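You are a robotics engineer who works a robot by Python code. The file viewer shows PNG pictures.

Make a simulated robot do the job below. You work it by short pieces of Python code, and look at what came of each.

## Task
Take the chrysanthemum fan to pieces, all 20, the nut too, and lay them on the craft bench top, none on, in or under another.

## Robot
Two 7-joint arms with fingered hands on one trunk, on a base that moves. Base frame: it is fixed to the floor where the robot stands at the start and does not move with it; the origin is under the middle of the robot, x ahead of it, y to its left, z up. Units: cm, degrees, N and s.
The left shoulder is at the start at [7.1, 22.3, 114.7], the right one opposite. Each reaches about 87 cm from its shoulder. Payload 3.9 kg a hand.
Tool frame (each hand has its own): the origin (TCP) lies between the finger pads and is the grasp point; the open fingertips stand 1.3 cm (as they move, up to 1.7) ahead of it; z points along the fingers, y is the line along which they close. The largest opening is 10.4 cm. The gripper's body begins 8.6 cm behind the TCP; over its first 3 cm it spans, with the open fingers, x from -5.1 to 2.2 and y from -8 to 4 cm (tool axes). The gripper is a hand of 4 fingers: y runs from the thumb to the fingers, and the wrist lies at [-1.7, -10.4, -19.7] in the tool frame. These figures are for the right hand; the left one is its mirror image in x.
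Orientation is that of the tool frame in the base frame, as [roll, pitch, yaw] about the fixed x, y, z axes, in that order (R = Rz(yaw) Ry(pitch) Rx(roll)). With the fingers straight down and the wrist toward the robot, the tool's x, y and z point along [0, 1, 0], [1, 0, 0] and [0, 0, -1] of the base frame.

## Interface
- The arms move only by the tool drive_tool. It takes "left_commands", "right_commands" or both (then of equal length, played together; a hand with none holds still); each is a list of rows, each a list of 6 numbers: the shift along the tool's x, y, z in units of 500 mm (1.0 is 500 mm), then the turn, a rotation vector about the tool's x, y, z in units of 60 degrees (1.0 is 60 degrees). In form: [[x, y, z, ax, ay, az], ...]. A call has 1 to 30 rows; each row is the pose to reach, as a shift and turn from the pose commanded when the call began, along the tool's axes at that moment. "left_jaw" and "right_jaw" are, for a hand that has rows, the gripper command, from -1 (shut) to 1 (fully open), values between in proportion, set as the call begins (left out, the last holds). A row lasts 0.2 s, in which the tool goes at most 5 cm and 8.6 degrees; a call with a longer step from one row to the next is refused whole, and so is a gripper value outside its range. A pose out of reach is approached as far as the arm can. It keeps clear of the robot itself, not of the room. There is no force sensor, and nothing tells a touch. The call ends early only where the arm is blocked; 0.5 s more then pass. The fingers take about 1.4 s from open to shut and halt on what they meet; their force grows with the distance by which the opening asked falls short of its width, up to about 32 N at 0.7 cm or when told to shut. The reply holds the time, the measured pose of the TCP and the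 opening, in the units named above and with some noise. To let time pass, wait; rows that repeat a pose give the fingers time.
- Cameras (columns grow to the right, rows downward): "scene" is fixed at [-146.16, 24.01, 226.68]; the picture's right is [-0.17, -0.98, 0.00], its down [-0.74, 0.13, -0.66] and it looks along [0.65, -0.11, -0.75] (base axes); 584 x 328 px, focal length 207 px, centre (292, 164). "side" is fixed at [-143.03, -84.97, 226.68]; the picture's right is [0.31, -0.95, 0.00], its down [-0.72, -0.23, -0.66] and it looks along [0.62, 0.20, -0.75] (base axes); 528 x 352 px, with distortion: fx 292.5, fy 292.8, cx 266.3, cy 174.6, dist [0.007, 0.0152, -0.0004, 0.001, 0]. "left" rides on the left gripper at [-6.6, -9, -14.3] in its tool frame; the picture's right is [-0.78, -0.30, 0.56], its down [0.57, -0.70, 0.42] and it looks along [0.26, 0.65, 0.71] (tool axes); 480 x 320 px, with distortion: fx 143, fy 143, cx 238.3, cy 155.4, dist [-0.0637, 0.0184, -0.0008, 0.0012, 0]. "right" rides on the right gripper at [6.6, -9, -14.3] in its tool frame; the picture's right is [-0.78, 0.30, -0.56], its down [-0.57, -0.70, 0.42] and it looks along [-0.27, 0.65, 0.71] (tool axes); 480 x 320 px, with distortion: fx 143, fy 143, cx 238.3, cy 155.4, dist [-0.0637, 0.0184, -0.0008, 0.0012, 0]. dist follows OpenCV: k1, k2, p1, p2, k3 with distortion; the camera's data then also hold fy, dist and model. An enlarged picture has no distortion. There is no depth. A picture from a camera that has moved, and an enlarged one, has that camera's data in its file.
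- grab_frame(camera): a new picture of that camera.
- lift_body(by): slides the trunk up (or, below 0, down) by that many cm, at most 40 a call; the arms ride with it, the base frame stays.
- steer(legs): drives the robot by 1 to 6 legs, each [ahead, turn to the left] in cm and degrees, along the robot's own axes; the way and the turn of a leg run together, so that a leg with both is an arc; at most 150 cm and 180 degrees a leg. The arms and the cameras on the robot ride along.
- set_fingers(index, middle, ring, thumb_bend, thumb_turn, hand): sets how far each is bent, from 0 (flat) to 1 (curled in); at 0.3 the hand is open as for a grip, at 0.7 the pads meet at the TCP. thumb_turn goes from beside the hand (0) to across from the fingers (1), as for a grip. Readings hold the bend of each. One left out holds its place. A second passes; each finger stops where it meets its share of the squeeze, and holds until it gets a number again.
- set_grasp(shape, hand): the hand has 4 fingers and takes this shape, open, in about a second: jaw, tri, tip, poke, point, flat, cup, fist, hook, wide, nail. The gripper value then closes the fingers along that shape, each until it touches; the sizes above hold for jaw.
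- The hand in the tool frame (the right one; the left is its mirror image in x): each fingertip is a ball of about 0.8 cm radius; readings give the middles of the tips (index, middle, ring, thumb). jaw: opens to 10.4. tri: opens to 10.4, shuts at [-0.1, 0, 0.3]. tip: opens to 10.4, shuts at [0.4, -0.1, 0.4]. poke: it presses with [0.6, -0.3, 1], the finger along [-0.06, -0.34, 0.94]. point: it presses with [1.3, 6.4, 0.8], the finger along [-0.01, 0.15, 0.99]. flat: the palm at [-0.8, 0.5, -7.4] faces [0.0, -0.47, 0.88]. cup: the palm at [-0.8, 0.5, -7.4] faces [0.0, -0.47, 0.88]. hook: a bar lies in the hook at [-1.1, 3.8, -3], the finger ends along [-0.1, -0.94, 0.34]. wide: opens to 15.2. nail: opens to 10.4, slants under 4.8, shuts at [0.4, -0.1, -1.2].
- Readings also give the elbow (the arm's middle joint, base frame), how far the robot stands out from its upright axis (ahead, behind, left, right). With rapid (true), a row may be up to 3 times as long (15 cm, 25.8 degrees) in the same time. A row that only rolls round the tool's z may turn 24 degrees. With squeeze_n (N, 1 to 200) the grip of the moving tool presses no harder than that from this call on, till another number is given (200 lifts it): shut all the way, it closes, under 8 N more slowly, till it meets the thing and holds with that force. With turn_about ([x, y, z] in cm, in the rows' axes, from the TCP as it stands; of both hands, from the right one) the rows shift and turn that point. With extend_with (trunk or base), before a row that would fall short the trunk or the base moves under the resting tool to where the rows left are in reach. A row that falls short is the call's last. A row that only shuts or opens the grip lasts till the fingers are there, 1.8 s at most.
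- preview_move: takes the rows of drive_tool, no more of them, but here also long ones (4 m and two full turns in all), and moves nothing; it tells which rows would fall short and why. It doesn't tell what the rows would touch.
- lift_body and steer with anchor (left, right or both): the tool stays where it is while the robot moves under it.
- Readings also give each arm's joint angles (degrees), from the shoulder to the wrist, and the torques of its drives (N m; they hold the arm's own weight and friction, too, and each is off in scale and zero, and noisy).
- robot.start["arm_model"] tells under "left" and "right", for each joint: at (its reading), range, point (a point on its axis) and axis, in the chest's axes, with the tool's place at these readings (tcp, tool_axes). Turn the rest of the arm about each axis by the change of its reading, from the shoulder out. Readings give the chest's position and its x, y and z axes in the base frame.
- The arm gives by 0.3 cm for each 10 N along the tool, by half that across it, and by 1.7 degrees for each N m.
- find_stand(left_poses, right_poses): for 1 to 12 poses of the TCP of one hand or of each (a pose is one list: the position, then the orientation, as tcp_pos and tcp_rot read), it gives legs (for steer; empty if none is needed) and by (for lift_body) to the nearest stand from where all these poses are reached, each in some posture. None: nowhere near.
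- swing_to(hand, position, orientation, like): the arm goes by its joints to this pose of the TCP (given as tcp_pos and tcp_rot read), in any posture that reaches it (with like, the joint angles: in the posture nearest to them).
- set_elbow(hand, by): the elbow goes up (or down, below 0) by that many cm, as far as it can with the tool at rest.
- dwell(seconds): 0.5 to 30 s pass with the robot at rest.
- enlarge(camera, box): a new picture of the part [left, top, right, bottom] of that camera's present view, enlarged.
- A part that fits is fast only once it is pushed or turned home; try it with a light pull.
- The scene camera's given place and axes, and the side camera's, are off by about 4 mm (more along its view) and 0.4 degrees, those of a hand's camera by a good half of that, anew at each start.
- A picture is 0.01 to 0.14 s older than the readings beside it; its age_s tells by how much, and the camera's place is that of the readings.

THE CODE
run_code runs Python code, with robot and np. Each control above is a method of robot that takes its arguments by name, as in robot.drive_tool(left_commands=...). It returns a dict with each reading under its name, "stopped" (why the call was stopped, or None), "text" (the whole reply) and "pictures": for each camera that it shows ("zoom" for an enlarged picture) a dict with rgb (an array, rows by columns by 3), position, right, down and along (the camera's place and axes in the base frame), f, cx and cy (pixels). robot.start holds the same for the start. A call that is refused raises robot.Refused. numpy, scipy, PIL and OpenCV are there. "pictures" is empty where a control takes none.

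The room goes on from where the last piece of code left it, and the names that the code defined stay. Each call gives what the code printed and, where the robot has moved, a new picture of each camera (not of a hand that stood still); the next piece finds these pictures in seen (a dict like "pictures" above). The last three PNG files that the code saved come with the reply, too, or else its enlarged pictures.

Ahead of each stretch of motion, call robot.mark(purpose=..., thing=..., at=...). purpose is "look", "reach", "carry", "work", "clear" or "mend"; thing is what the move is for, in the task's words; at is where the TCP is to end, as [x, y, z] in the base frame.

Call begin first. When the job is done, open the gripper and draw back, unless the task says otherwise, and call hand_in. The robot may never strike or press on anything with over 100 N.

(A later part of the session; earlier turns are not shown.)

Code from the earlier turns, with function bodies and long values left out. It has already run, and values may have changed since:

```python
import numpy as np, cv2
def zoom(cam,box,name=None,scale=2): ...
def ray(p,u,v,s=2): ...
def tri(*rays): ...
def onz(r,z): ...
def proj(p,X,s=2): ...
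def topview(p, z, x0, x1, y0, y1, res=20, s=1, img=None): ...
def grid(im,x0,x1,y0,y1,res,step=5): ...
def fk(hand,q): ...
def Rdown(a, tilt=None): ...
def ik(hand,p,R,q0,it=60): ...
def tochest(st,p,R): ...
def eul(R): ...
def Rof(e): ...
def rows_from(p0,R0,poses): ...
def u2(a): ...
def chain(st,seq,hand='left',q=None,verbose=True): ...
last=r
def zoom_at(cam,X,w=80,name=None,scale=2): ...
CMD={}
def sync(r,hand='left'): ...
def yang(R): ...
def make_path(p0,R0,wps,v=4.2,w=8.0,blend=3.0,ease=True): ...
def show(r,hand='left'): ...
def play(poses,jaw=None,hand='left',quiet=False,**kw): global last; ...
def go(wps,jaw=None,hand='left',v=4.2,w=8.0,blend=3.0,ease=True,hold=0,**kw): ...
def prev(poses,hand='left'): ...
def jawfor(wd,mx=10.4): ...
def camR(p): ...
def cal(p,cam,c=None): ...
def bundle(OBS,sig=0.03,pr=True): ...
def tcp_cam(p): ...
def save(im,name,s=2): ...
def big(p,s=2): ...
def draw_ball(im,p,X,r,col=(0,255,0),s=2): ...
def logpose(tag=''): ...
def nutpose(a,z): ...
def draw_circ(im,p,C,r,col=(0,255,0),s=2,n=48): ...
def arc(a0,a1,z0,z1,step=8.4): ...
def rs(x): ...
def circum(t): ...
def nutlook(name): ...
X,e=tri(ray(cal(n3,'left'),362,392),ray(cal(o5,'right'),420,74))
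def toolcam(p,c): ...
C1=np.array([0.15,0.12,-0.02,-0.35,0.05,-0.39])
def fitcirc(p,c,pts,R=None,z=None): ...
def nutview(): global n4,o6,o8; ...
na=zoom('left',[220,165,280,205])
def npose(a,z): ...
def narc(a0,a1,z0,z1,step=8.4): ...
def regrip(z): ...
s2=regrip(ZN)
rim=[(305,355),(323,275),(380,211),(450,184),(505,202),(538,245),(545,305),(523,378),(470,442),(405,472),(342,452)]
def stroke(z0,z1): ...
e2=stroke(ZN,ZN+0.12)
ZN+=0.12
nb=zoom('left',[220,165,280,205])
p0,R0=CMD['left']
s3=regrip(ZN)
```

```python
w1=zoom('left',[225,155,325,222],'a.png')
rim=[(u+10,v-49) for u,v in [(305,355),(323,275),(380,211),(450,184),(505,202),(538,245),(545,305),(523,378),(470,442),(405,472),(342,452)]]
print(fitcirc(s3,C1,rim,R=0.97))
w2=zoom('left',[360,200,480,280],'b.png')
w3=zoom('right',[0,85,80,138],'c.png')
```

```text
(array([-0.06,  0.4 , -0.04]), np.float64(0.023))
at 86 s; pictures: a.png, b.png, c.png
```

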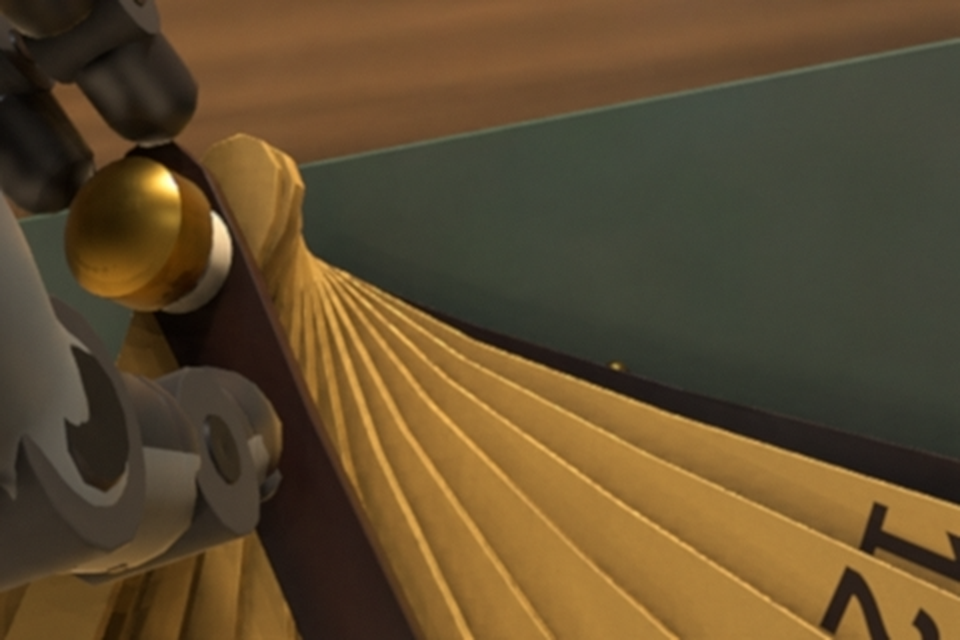

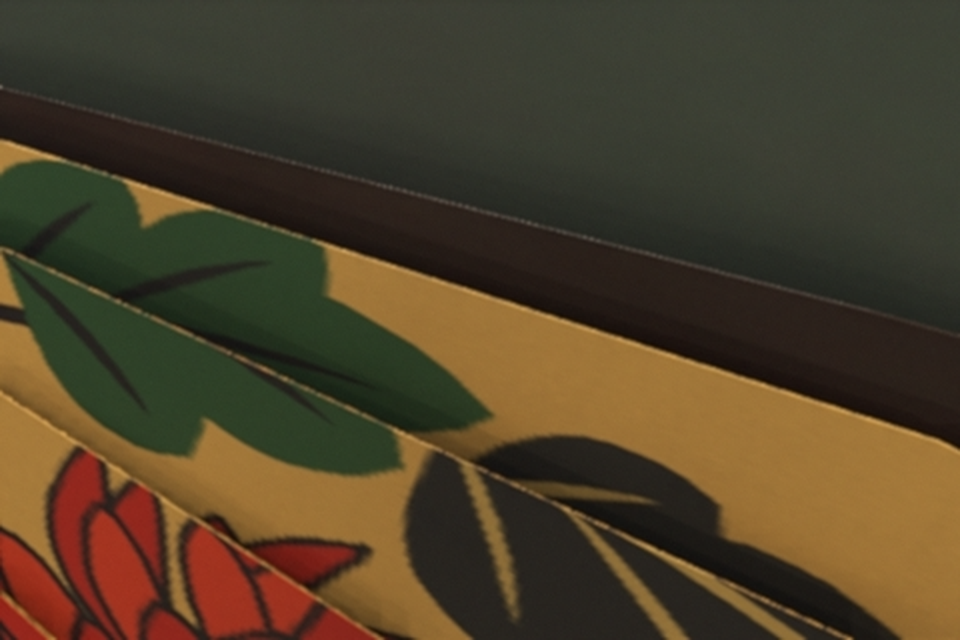

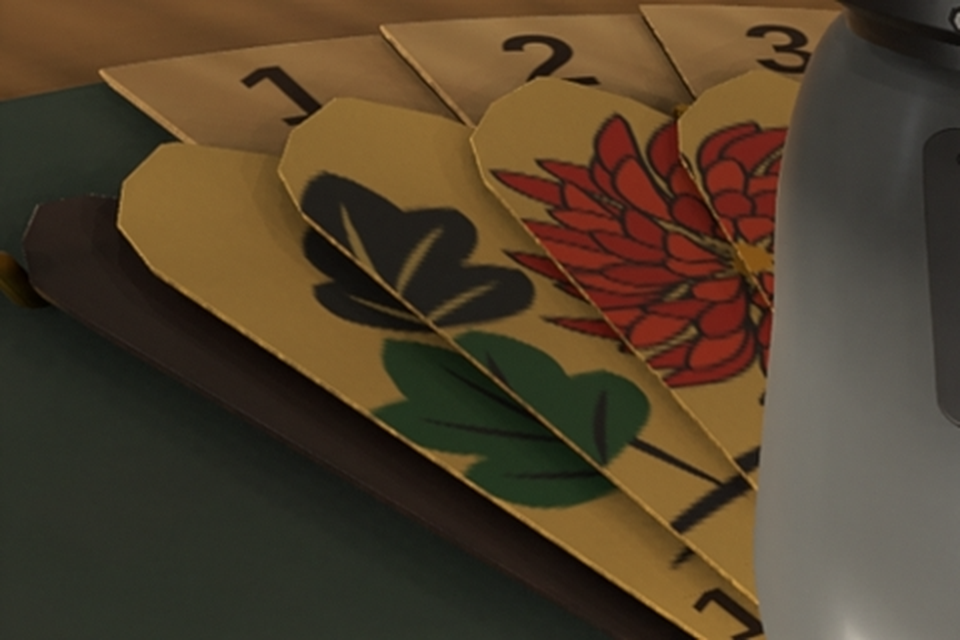

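```python
robot.mark(purpose='mend',thing='seat the fan between the jig pins',at=[71.4,23.4,89.7])
play([CMD['left']],jaw=jawfor(0.6),squeeze_n=10); print(circum(last['left_fingertips']))
w2=zoom('left',[225,155,325,222],'a.png')
```

```text
t 87.8 stop None pos [71.33, 23.21, 89.81] rot [-179.9, -0.1, -60.2] w 1.57 tips [[-0.82, 1.38, 0.31], [1.11, 1.39, 0.27], [3.05, -0.66, -6.02], [0.04, -1.53, 0.25]] q [46.5, 51.4, -41.6, 87.7, 104.3, -102.1, -97.2] cz 120.98
(array([0.15, 0.09]), 1.62)
at 88 s; pictures: scene, left, side, a.png
```

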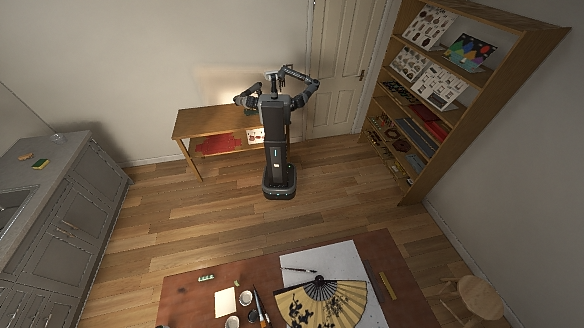

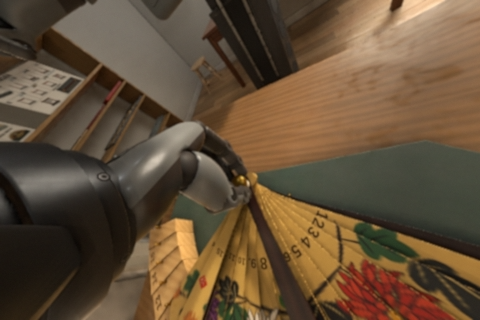

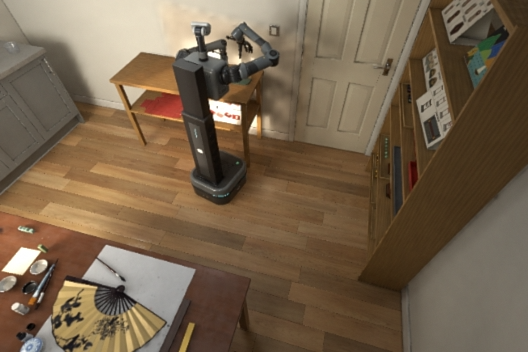

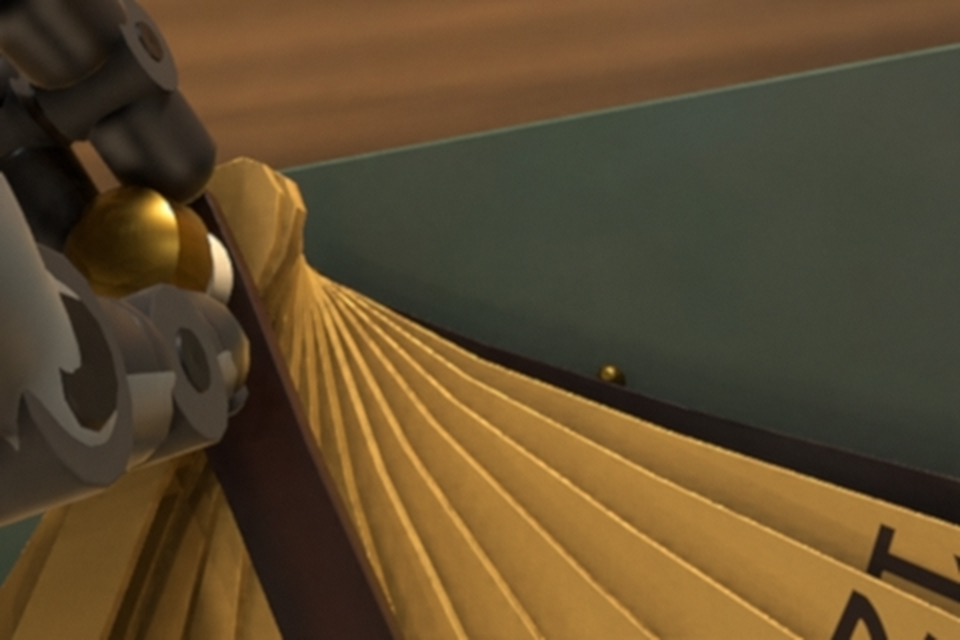

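```python
p0,R0=CMD['left']
play([(p0+[0.2,-0.1,-0.05],R0),(p0+[0.2,-0.1,-0.12],R0)]); logpose('seat')
w2=zoom('left',[225,155,325,222],'a.png')
```

```text
t 88.5 stop None pos [71.36, 23.11, 89.63] rot [-179.9, -0.2, -60.2] w 1.51 tips [[-0.82, 1.38, 0.31], [1.11, 1.39, 0.27], [3.01, -0.54, -6.41], [0.04, -1.53, 0.25]] q [46.6, 51.2, -41.6, 87.6, 104.1, -102.0, -97.2] cz 120.99
seat cmd [71.53 23.38 89.7 ] read-cmd [-0.17 -0.27 -0.07] cam-cmd [ 0.08 -0.13 -0.06] rot [-0.08 -0.16 -0.12]
at 88 s; pictures: scene, side, a.png
```

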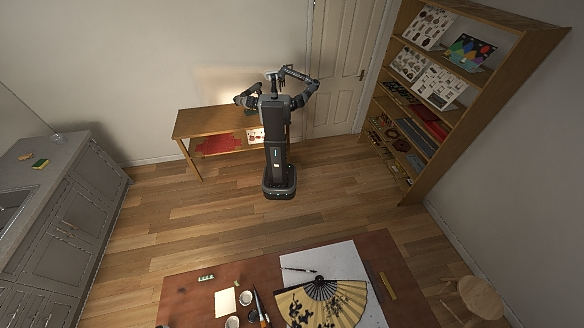

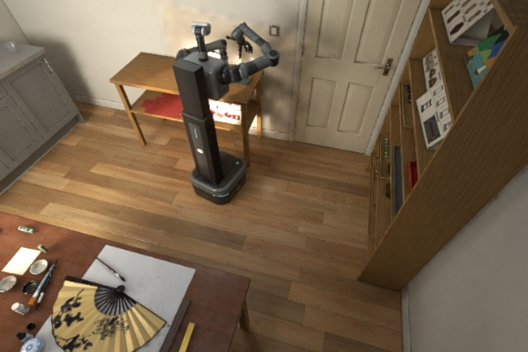

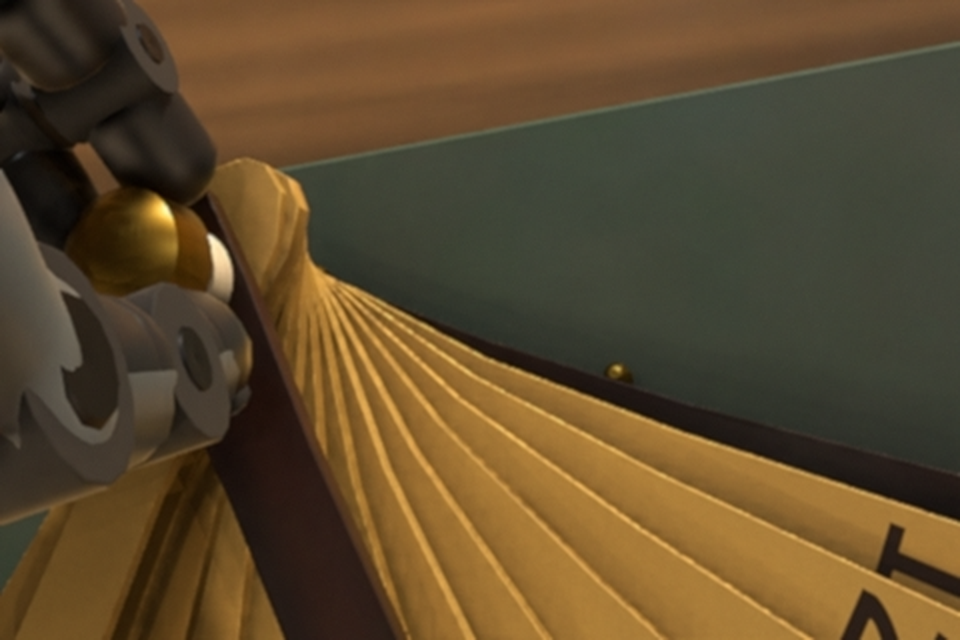

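```python
GO=np.array([0.15,0.1,0])
NA=(CMD['left'][0]+CMD['left'][1]@GO)[:2]; NB_=np.array([71.36,23.12]); ZN=89.7
def npose(a,z):
    t=np.clip((a+150)/90,0,1); N=NA*(1-t)+NB_*t
    R=Rdown(a); return (np.r_[N,z]-R@GO,R)
robot.mark(purpose='work',thing='unscrew the nut',at=[71.3,22.9,89.8])
play(narc(-150,-60,ZN,ZN+0.03)[:-1]+narc(-60,30,ZN+0.03,ZN+0.08)[:0]+[npose(a,ZN+0.03+0.05*(a+60)/90) for a in list(np.linspace(-57,26,11))+[30]]); logpose('end'); print(circum(last['left_fingertips']),last['left_joint torques'])
ZN+=0.08
e3=zoom('left',[220,165,280,205])
save(np.hstack([big(e2)[:,:800],big(e3)[:,:800]]),'a.png')
o6=zoom('right',[0,70,200,203],'b.png')
```

```text
t 93.4 stop None pos [71.27, 22.75, 89.66] rot [180.0, 0.2, 119.7] w 1.35 tips [[-0.87, 1.24, 0.39], [1.11, 1.39, 0.27], [3.01, -0.47, -6.42], [-0.01, -1.38, 0.13]] q [20.0, 41.0, -40.9, 121.0, 7.1, -105.0, 89.3] cz 120.99
end cmd [71.35 22.94 89.78] read-cmd [-0.08 -0.19 -0.12] cam-cmd [ 0.19 -0.31 -0.05] rot [-0.19 -0.18 -0.41]
(array([0.21, 0.14]), 1.54) [10.64, 2.88, 9.0, 3.59, -1.53, 0.03, -0.07]
at 93 s; pictures: scene, left, side, a.png, b.png
```

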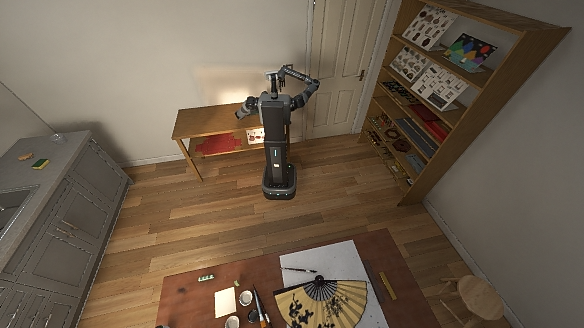

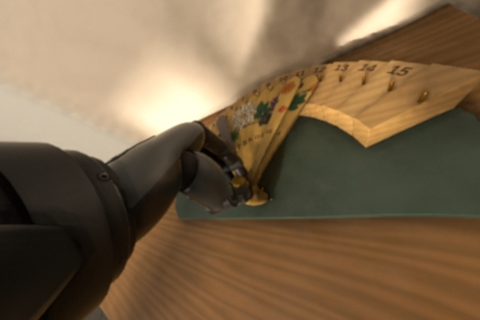

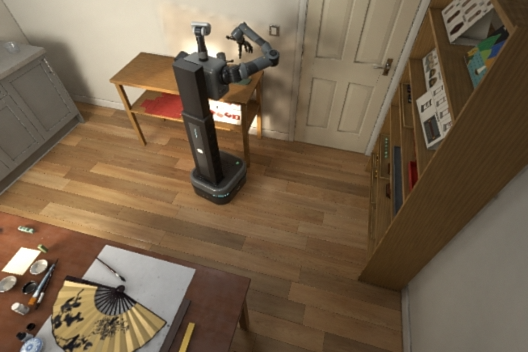

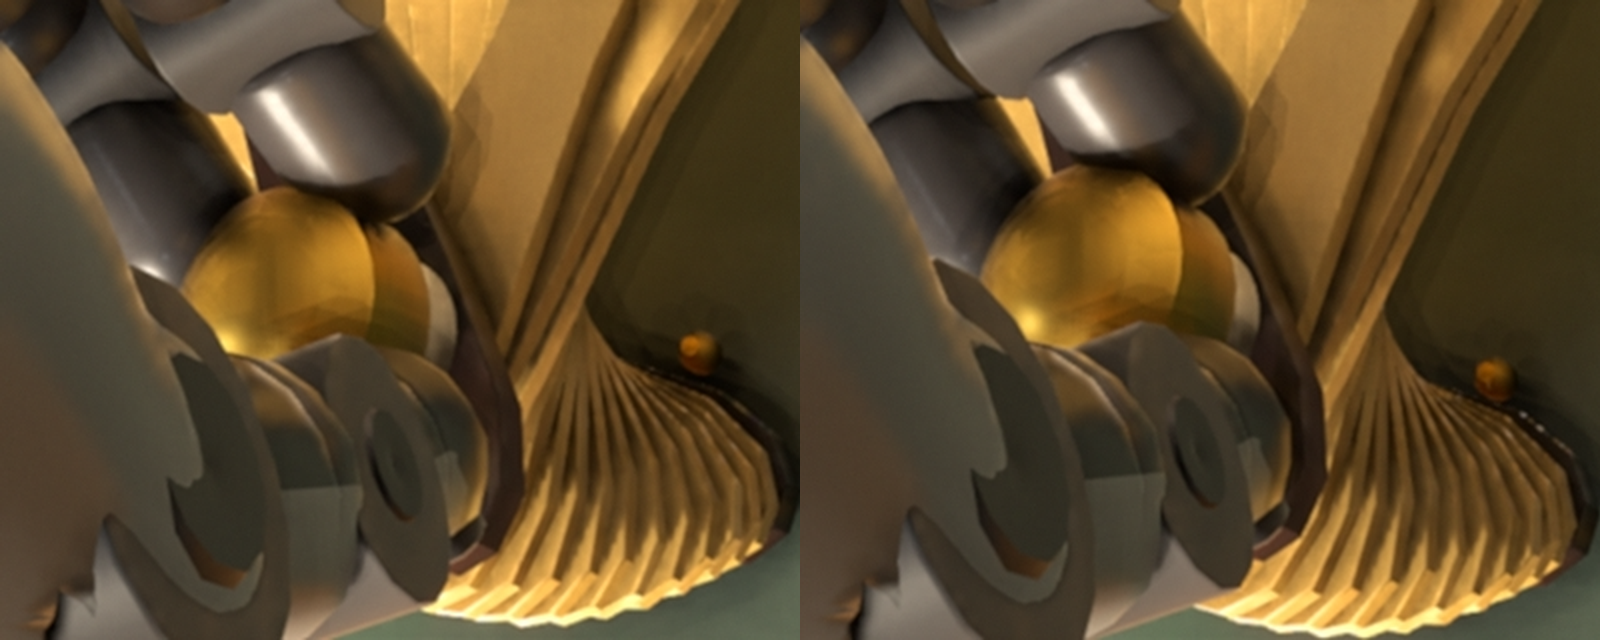

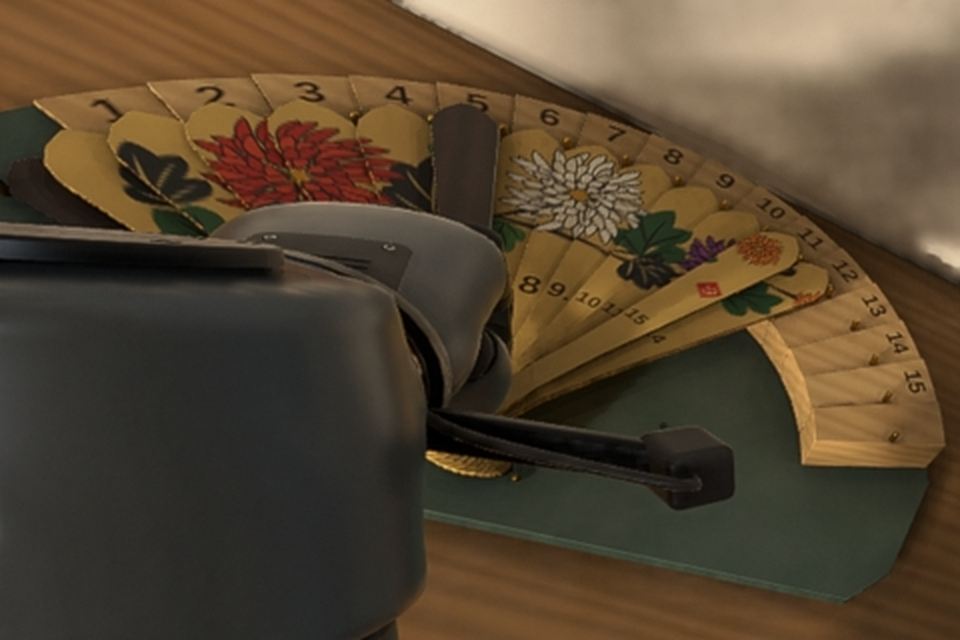

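```python
def gray(p): return cv2.cvtColor(p['rgb'],cv2.COLOR_RGB2GRAY).astype(np.float32)
def shift_of(a,b,box,m=25):
    x0,y0,x1,y1=box; A=gray(a); B=cv2.copyMakeBorder(gray(b),m,m,m,m,cv2.BORDER_REPLICATE)
    r=cv2.matchTemplate(B[y0:y1+2*m,x0:x1+2*m],A[y0:y1,x0:x1],cv2.TM_CCOEFF_NORMED)
    _,mx,_,loc=cv2.minMaxLoc(r); return (loc[0]-m,loc[1]-m),round(mx,2)
def pulltest(e,h=0.3):
    p0,R0=CMD['left']
    play([(p0+[0,0,h],R0)]*2,quiet=True); nb=zoom('left',[220,165,280,205])
    st=shift_of(e,nb,(270,190,380,300)); bl=shift_of(e,nb,(325,160,370,200))
    print('stack shift',st,'ball shift',bl)
    save(np.hstack([big(e)[:,:800],big(nb)[:,:800]]),'a.png')
    return np.hypot(*st[0])>4
free=pulltest(e3); print('free',free)
if not free:
    p0,R0=CMD['left']; play([(np.r_[p0[:2],ZN-0.03],R0)],quiet=True)
    NA=np.array([71.4,23.25])
    s4=regrip(ZN); save(np.hstack([big(s3)[:,200:860],big(s4)[:,200:860]]),'b.png')
```

```text
stack shift ((1, 3), 0.97) ball shift ((9, 7), 0.84)
free False
t 98.8 stop None pos [71.32, 23.33, 89.6] rot [-179.9, -0.3, -60.6] w 3.68 tips [[-0.95, 2.59, 0.36], [1.1, 2.6, 0.39], [3.02, -0.77, -5.44], [0.11, -2.77, 0.26]] q [47.2, 52.1, -42.7, 87.9, 105.2, -101.4, -97.6] cz 120.81
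set cmd [71.41 23.43 89.78] read-cmd [-0.09 -0.1  -0.18] cam-cmd [ 0.13 -0.25 -0.04] rot [-0.33 -0.27 -0.43]
at 99 s; pictures: scene, left, side, a.png, b.png
```

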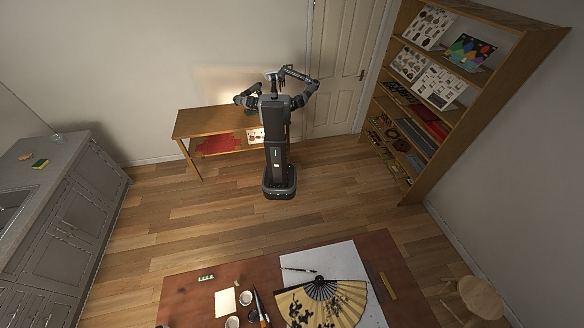

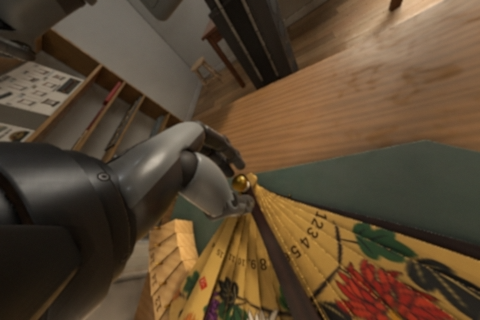

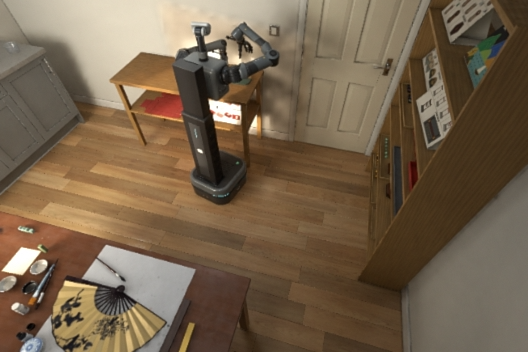

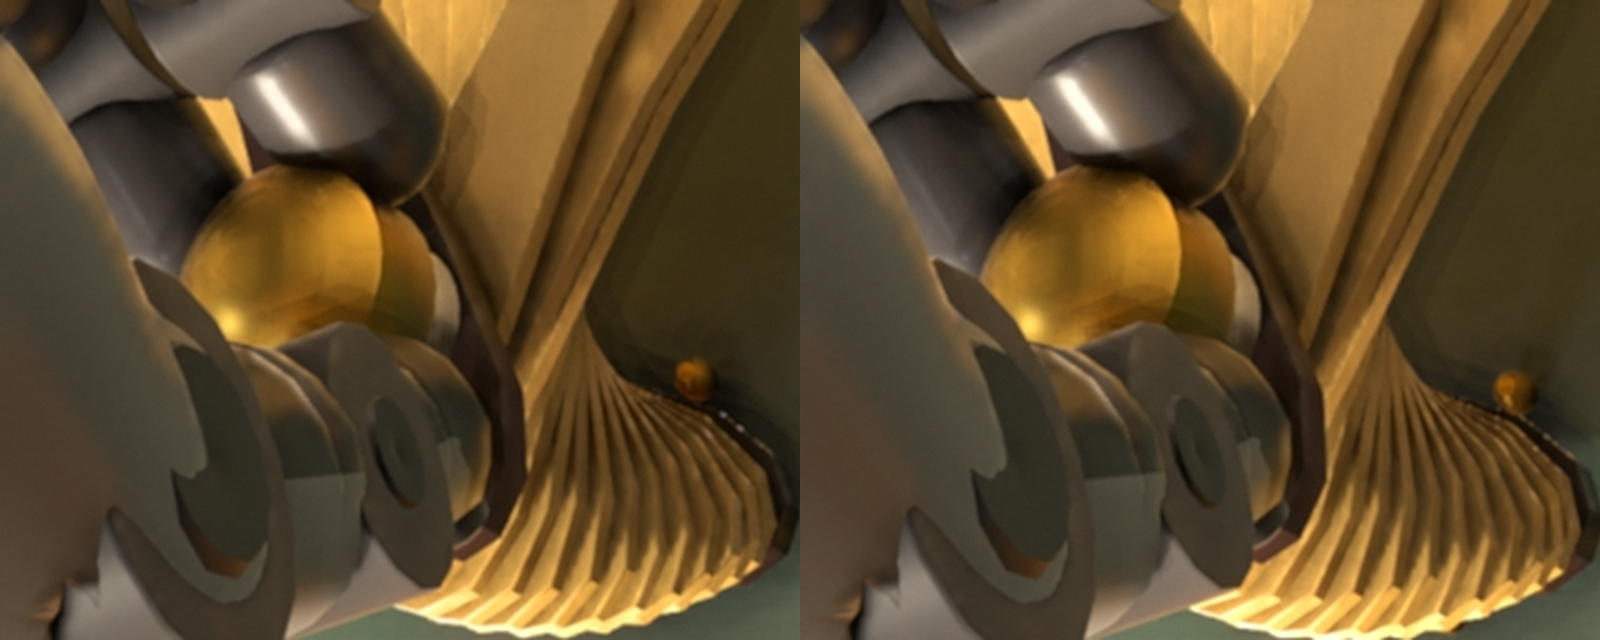

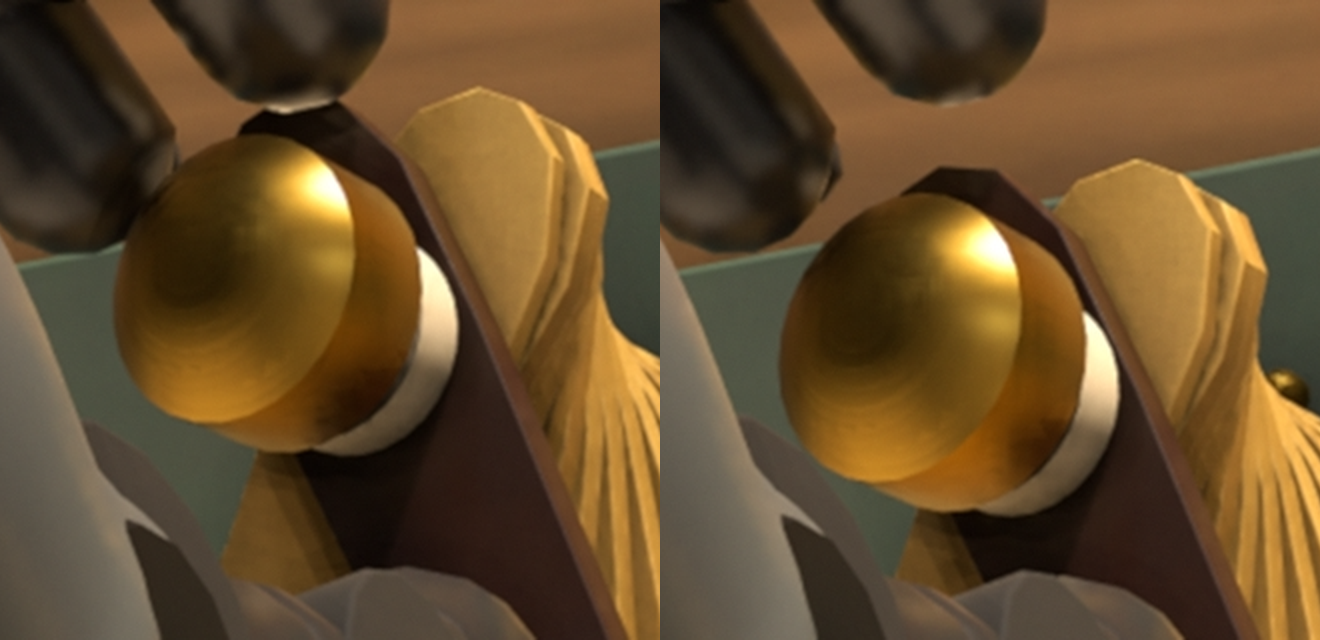

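```python
SETS=[s2,s3,s4]; ENDS=[e2,e3]; nstroke=3
def cycle():
    global ZN,nstroke,e
    e=stroke(ZN,ZN+0.05); ZN+=0.05; nstroke+=1; ENDS.append(e)
    c,rr=circum(last['left_fingertips'])
    if abs(c[0])>0.6 or last['left_gripper_width']<0.8: print('grip off'); return 'bad'
    if pulltest(e): return 'free'
    p0,R0=CMD['left']; play([(np.r_[p0[:2],ZN-0.03],R0)],quiet=True)
    s=regrip(ZN); SETS.append(s)
    sh=shift_of(s4,s,(165,100,315,255),40); print('nut shift',sh)
    if np.hypot(*sh[0])>28 or sh[1]<0.7: return 'moved'
    return 'ok'
for k in range(2):
    st=cycle(); print(nstroke,st)
    if st!='ok': break
save(np.hstack([big(s)[:,280:760] for s in SETS[-4:]]),'b.png')
o6=zoom('right',[0,70,200,203],'c.png')
```

```text
grip (array([0.16, 0.08]), 1.58)
t 105.2 stop None pos [71.25, 22.67, 89.69] rot [179.8, 0.2, 120.0] w 1.13 tips [[-0.77, 1.25, 0.42], [1.04, 1.26, 0.38], [2.93, -0.39, -6.52], [-0.04, -1.49, 0.28]] q [21.5, 43.1, -42.4, 121.6, 9.2, -105.3, 91.7] cz 120.77
end cmd [71.35 22.94 89.83] read-cmd [-0.1  -0.27 -0.14] cam-cmd [ 0.09 -0.25 -0.07] rot [-0.11 -0.23  0.1 ]
(array([0.14, 0.03]), 1.53) [10.87, 2.67, 9.72, 3.66, -1.6, -0.1, 0.02]
stack shift ((2, -2), 0.98) ball shift ((7, 2), 0.89)
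t 111.3 stop None pos [71.25, 23.17, 89.7] rot [179.9, -0.1, -60.4] w 3.52 tips [[-0.84, 2.44, 0.42], [1.12, 2.53, 0.34], [2.96, -0.74, -5.36], [0.04, -2.61, 0.32]] q [47.9, 52.5, -43.8, 87.8, 105.9, -100.7, -97.5] cz 120.74
set cmd [71.41 23.43 89.83] read-cmd [-0.16 -0.26 -0.13] cam-cmd [ 0.07 -0.2   0.1 ] rot [-0.19 -0.01 -0.35]
nut shift ((0, 1), 0.98)
4 ok
grip (array([0.17, 0.11]), 1.65)
t 117.6 stop None pos [71.38, 22.75, 89.64] rot [179.9, 0.4, 119.9] w 1.5 tips [[-0.75, 1.26, 0.32], [1.12, 1.36, 0.27], [2.92, -0.42, -6.39], [-0.13, -1.51, 0.23]] q [22.0, 44.2, -43.2, 121.8, 10.0, -104.6, 92.7] cz 120.97
end cmd [71.35 22.94 89.88] read-cmd [ 0.03 -0.19 -0.24] cam-cmd [ 0.09 -0.38  0.03] rot [-0.22 -0.37 -0.18]
(array([0.25, 0.03]), 1.59) [10.52, 2.49, 8.69, 3.59, -1.51, 0.08, -0.06]
stack shift ((2, 2), 0.98) ball shift ((5, 4), 0.92)
t 123.4 stop None pos [71.42, 23.23, 89.69] rot [180.0, -0.5, -60.5] w 3.6 tips [[-0.87, 2.5, 0.4], [1.2, 2.5, 0.33], [2.96, -0.77, -5.37], [0.0, -2.61, 0.27]] q [48.6, 53.2, -45.2, 87.8, 106.8, -99.7, -98.0] cz 120.98
set cmd [71.41 23.43 89.88] read-cmd [ 0.01 -0.2  -0.19] cam-cmd [ 0.15 -0.11 -0.09] rot [-0.25 -0.16 -0.39]
nut shift ((4, 5), 0.97)
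5 ok
at 123 s; pictures: scene, side, a.png, b.png, c.png
```

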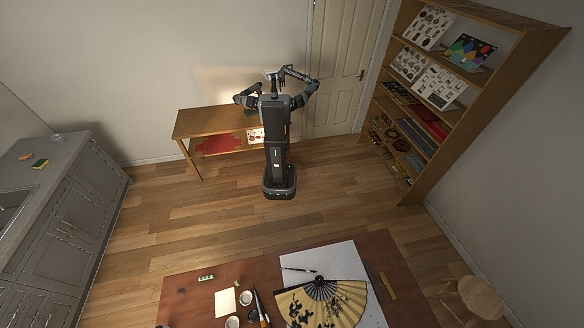

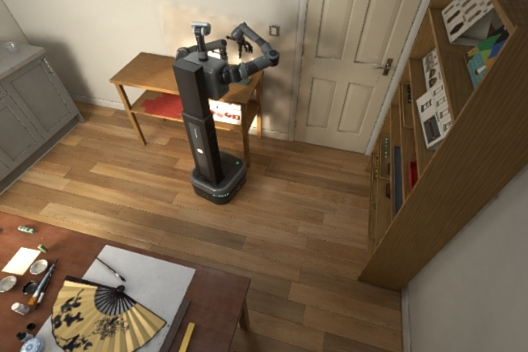

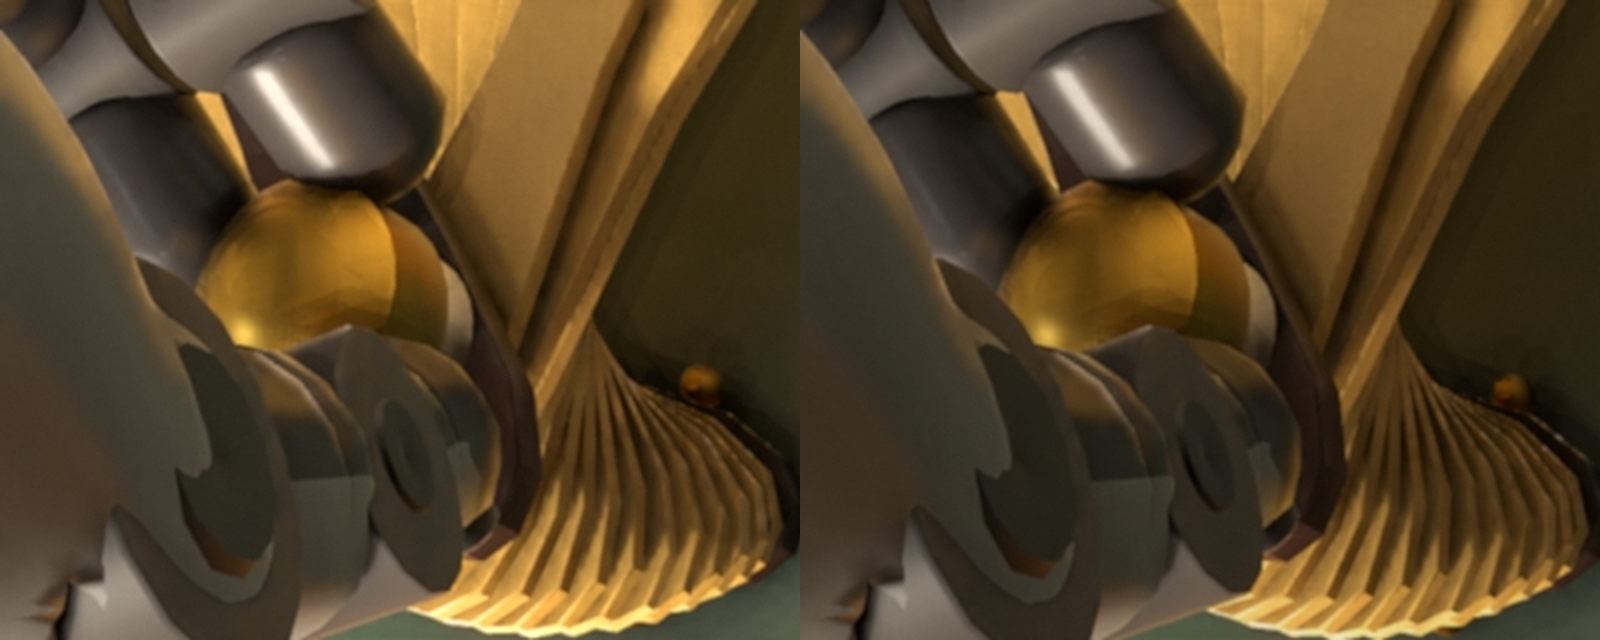

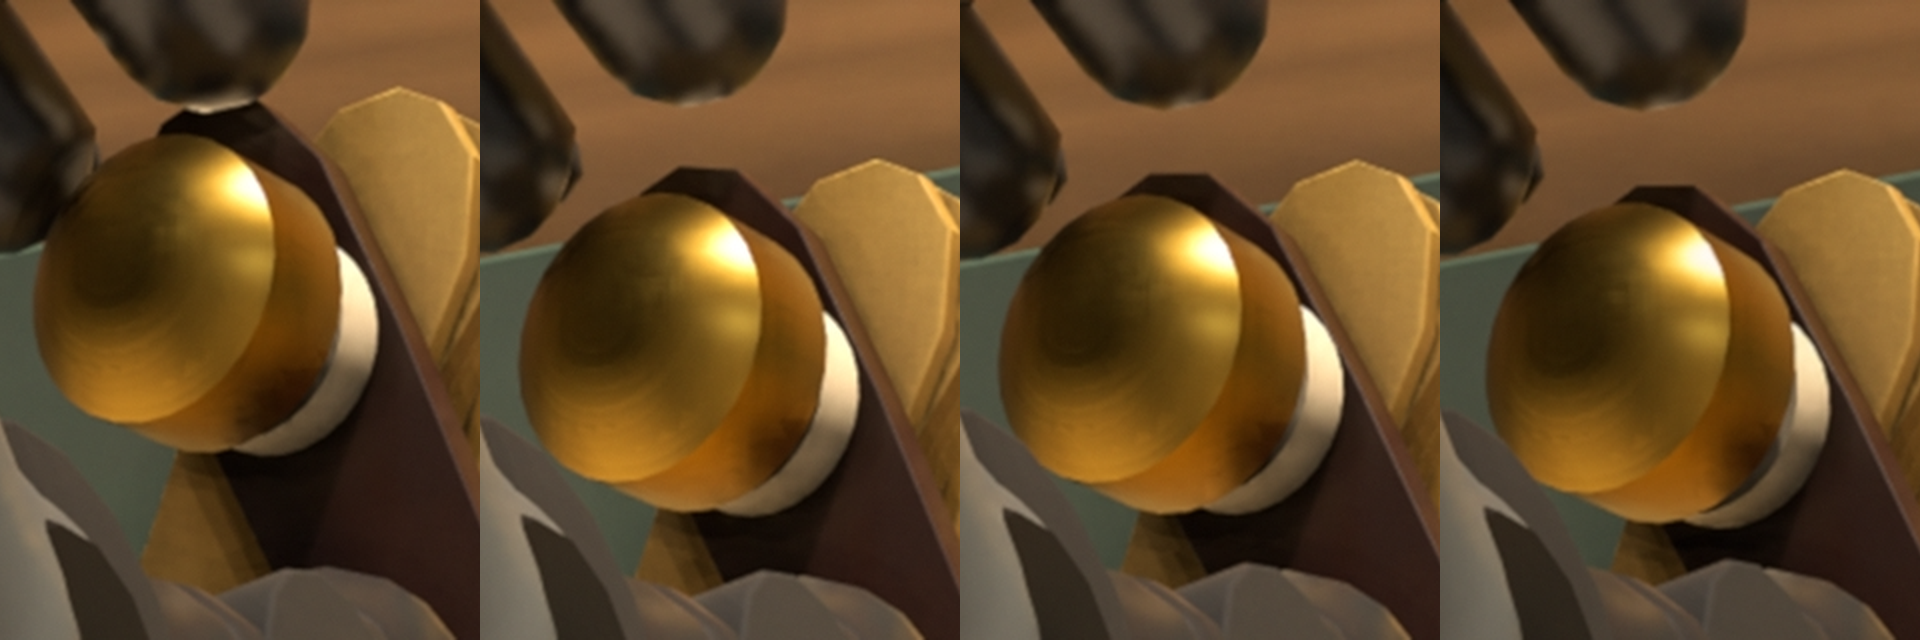

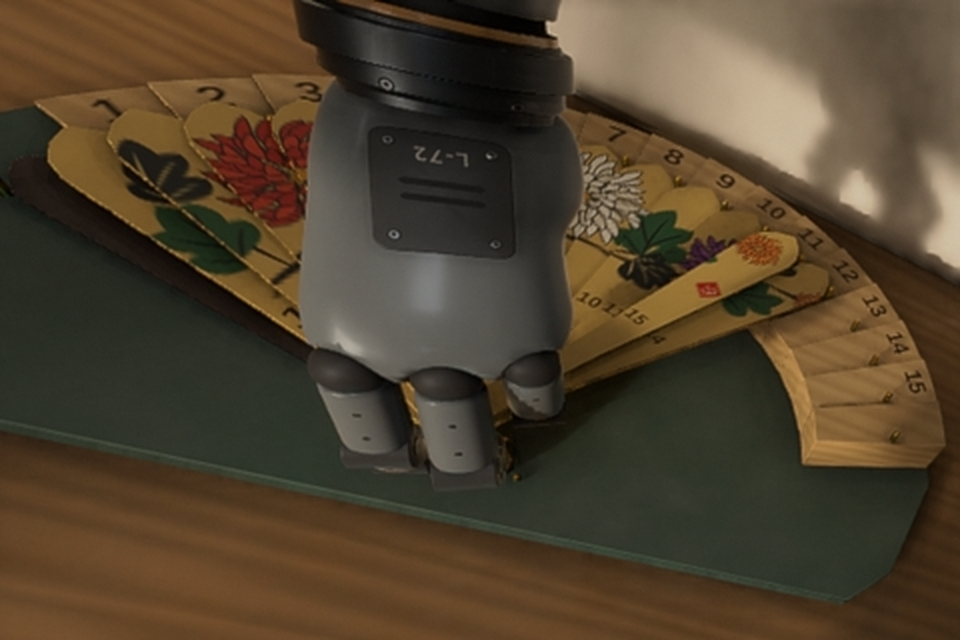

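```python
robot.mark(purpose='mend',thing='press the post back into its seat',at=[71.4,23.4,89.3])
ga=zoom('left',[200,160,400,320])
play([CMD['left']],jaw=jawfor(0.5),squeeze_n=22); logpose('grip'); print(circum(last['left_fingertips']),last['left_joint torques'])
gb=zoom('left',[200,160,400,320]); pa=zoom('left',[215,165,285,212])
p0,R0=CMD['left']
play([(p0-[0,0,0.3],R0),(p0-[0,0,0.6],R0),(p0-[0,0,0.75],R0),(p0-[0,0,0.75],R0)]); logpose('press'); print(circum(last['left_fingertips']),last['left_joint torques'])
gc=zoom('left',[200,160,400,320]); pb=zoom('left',[215,165,285,212])
save(np.hstack([big(g)[:,150:750] for g in (ga,gb,gc)]),'a.png')
save(np.hstack([big(g)[:,100:860] for g in (pa,pb)]),'b.png')
o7=zoom('right',[0,70,200,203],'c.png')
```

```text
t 124.9 stop None pos [71.41, 23.22, 89.64] rot [179.9, -0.2, -60.4] w 1.23 tips [[-0.78, 1.29, 0.32], [1.04, 1.29, 0.42], [3.0, -0.65, -5.98], [-0.04, -1.25, 0.2]] q [48.6, 53.2, -45.2, 87.8, 106.8, -99.8, -98.0] cz 120.97
grip cmd [71.41 23.43 89.88] read-cmd [-0.   -0.21 -0.24] cam-cmd [ 0.15 -0.12 -0.11] rot [-0.22 -0.05 -0.3 ]
(array([0.13, 0.18]), 1.44) [15.9, 6.06, 11.39, 1.2, 0.02, -0.23, 0.0]
t 126.1 stop None pos [71.32, 23.27, 89.35] rot [-179.9, -0.4, -60.5] w 1.22 tips [[-0.8, 1.21, 0.27], [1.06, 1.25, 0.33], [3.0, -0.4, -6.31], [-0.04, -1.25, 0.2]] q [48.4, 53.0, -45.3, 87.4, 106.4, -99.6, -98.4] cz 120.99
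press cmd [71.41 23.43 89.13] read-cmd [-0.09 -0.16  0.22] cam-cmd [-0.11 -0.17  0.41] rot [-0.28 -0.15 -0.31]
(array([0.15, 0.16]), 1.42) [11.93, 4.68, 8.06, 0.17, -0.35, 0.33, -0.14]
at 126 s; pictures: scene, left, side, a.png, b.png, c.png
```

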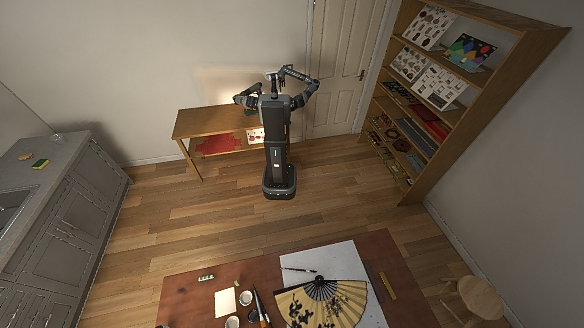

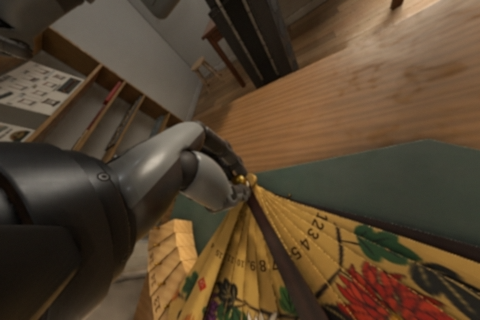

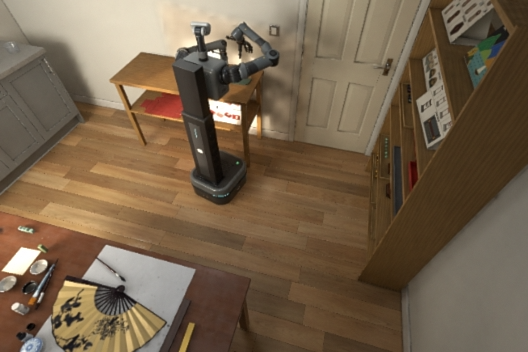

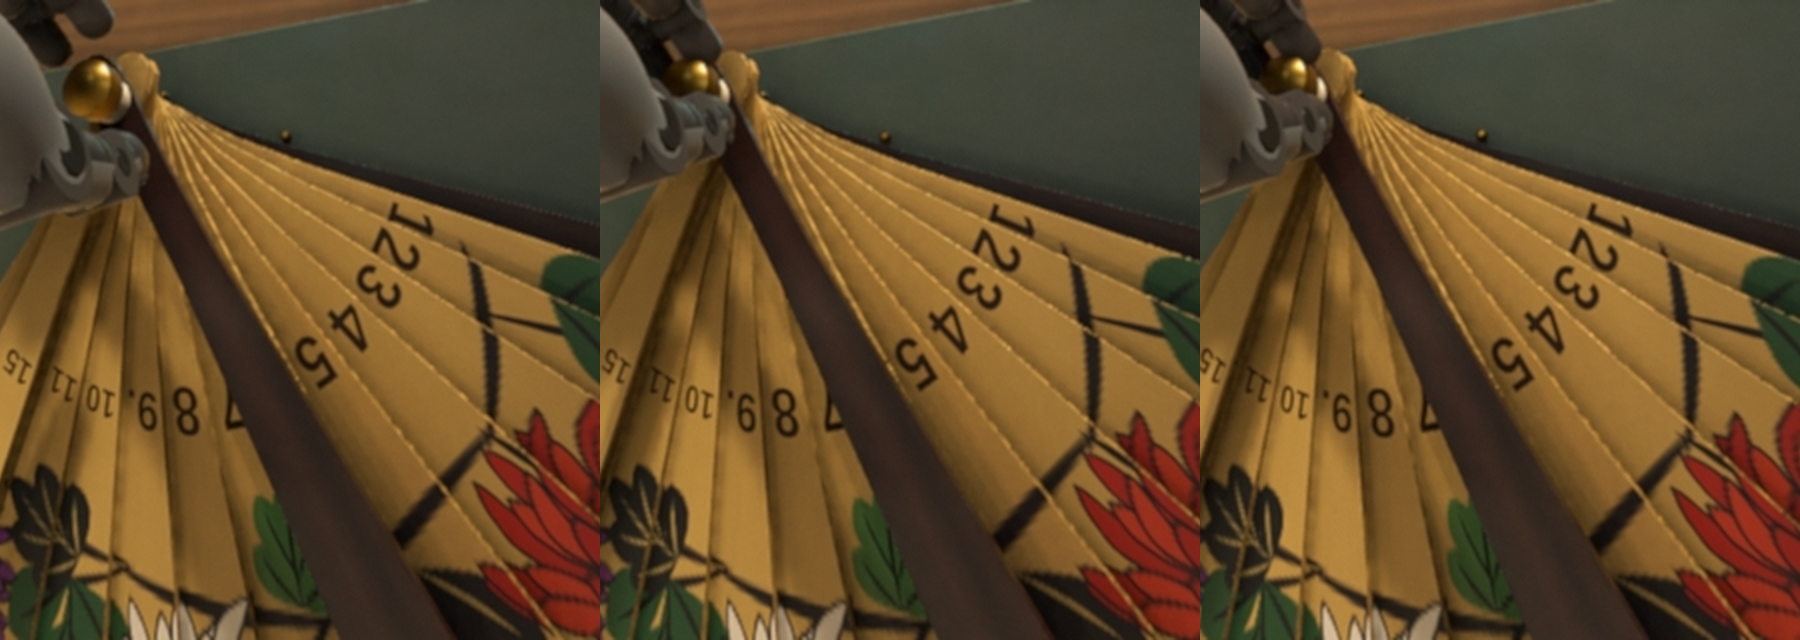

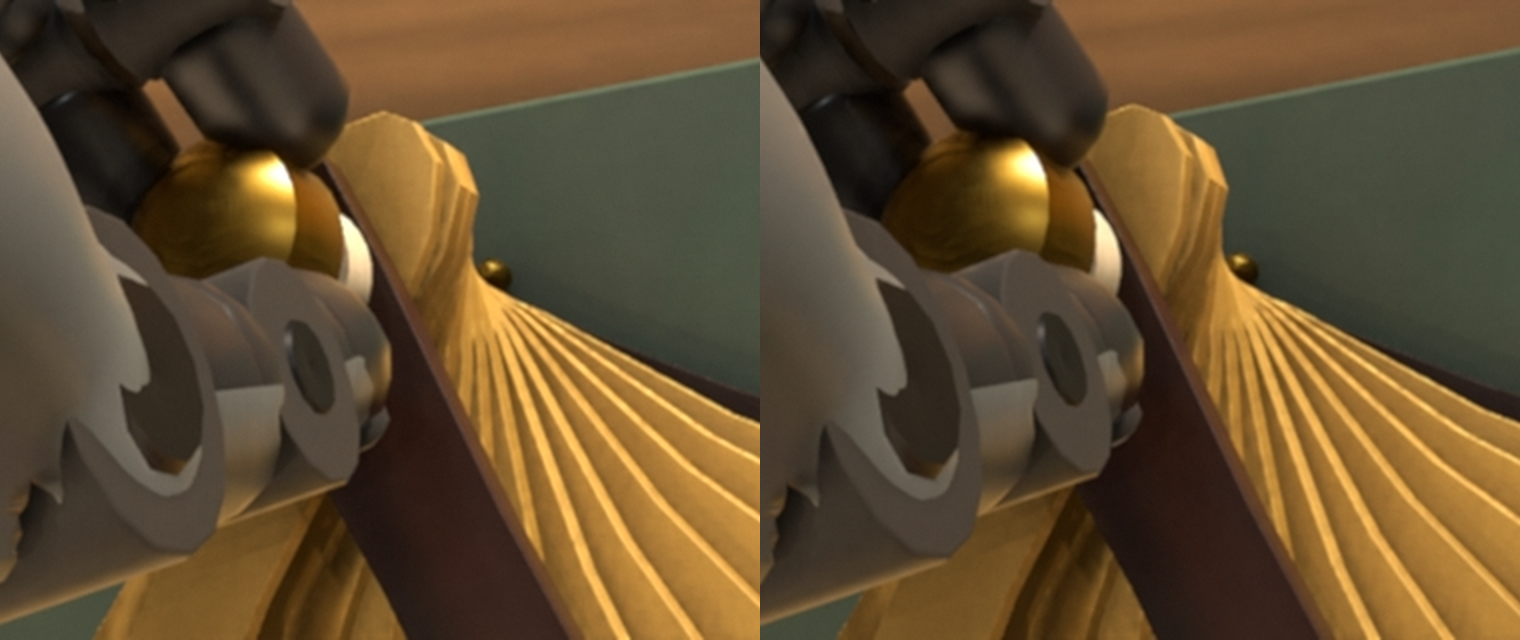

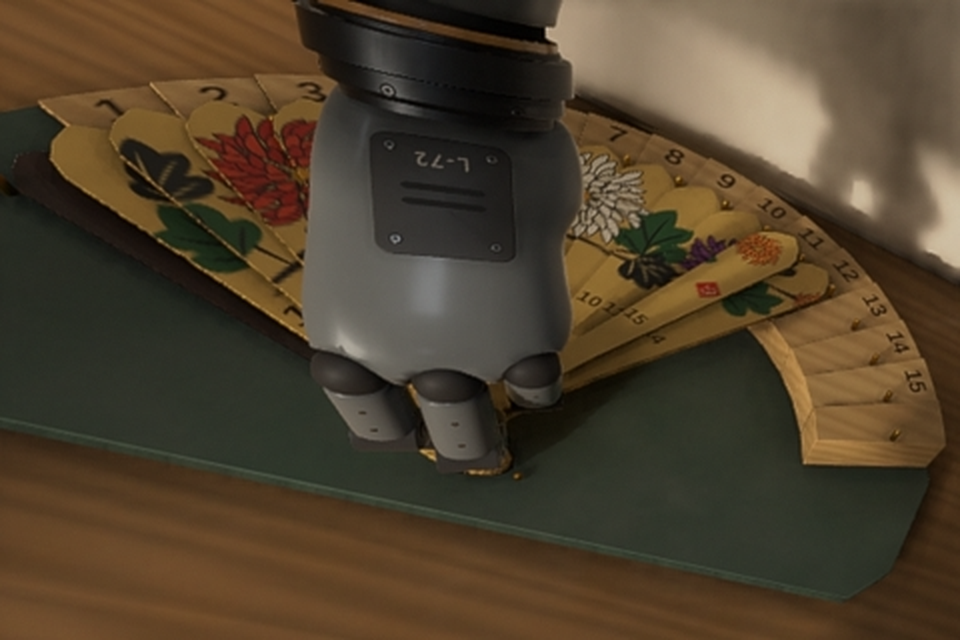

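```python
robot.mark(purpose='work',thing='unscrew the nut, pressing the post down',at=[71.3,23.0,89.2])
ZP=CMD['left'][0][2]
play(narc(-150,-105,ZP,ZP)); logpose('t45'); nutview()
```

```text
t 127.9 stop None pos [71.27, 23.16, 89.39] rot [-180.0, -0.2, -15.2] w 1.2 tips [[-0.8, 1.21, 0.27], [1.1, 1.3, 0.32], [3.0, -0.4, -6.31], [0.15, -1.33, 0.16]] q [35.1, 65.1, -38.4, 103.9, 103.6, -71.1, -60.6] cz 121.0
t45 cmd [71.26 23.32 89.13] read-cmd [ 0.01 -0.16  0.26] cam-cmd [0.24 0.01 0.33] rot [-0.05 -0.2  -0.1 ]
[9.42, 5.76, 8.75, 1.17, -0.27, 0.3, -0.13] (array([0.2 , 0.14]), 1.47) [0.69, 0.67, 1.0, 0.65, 1.0]
at 128 s; pictures: scene, left, side, a.png, b.png
```

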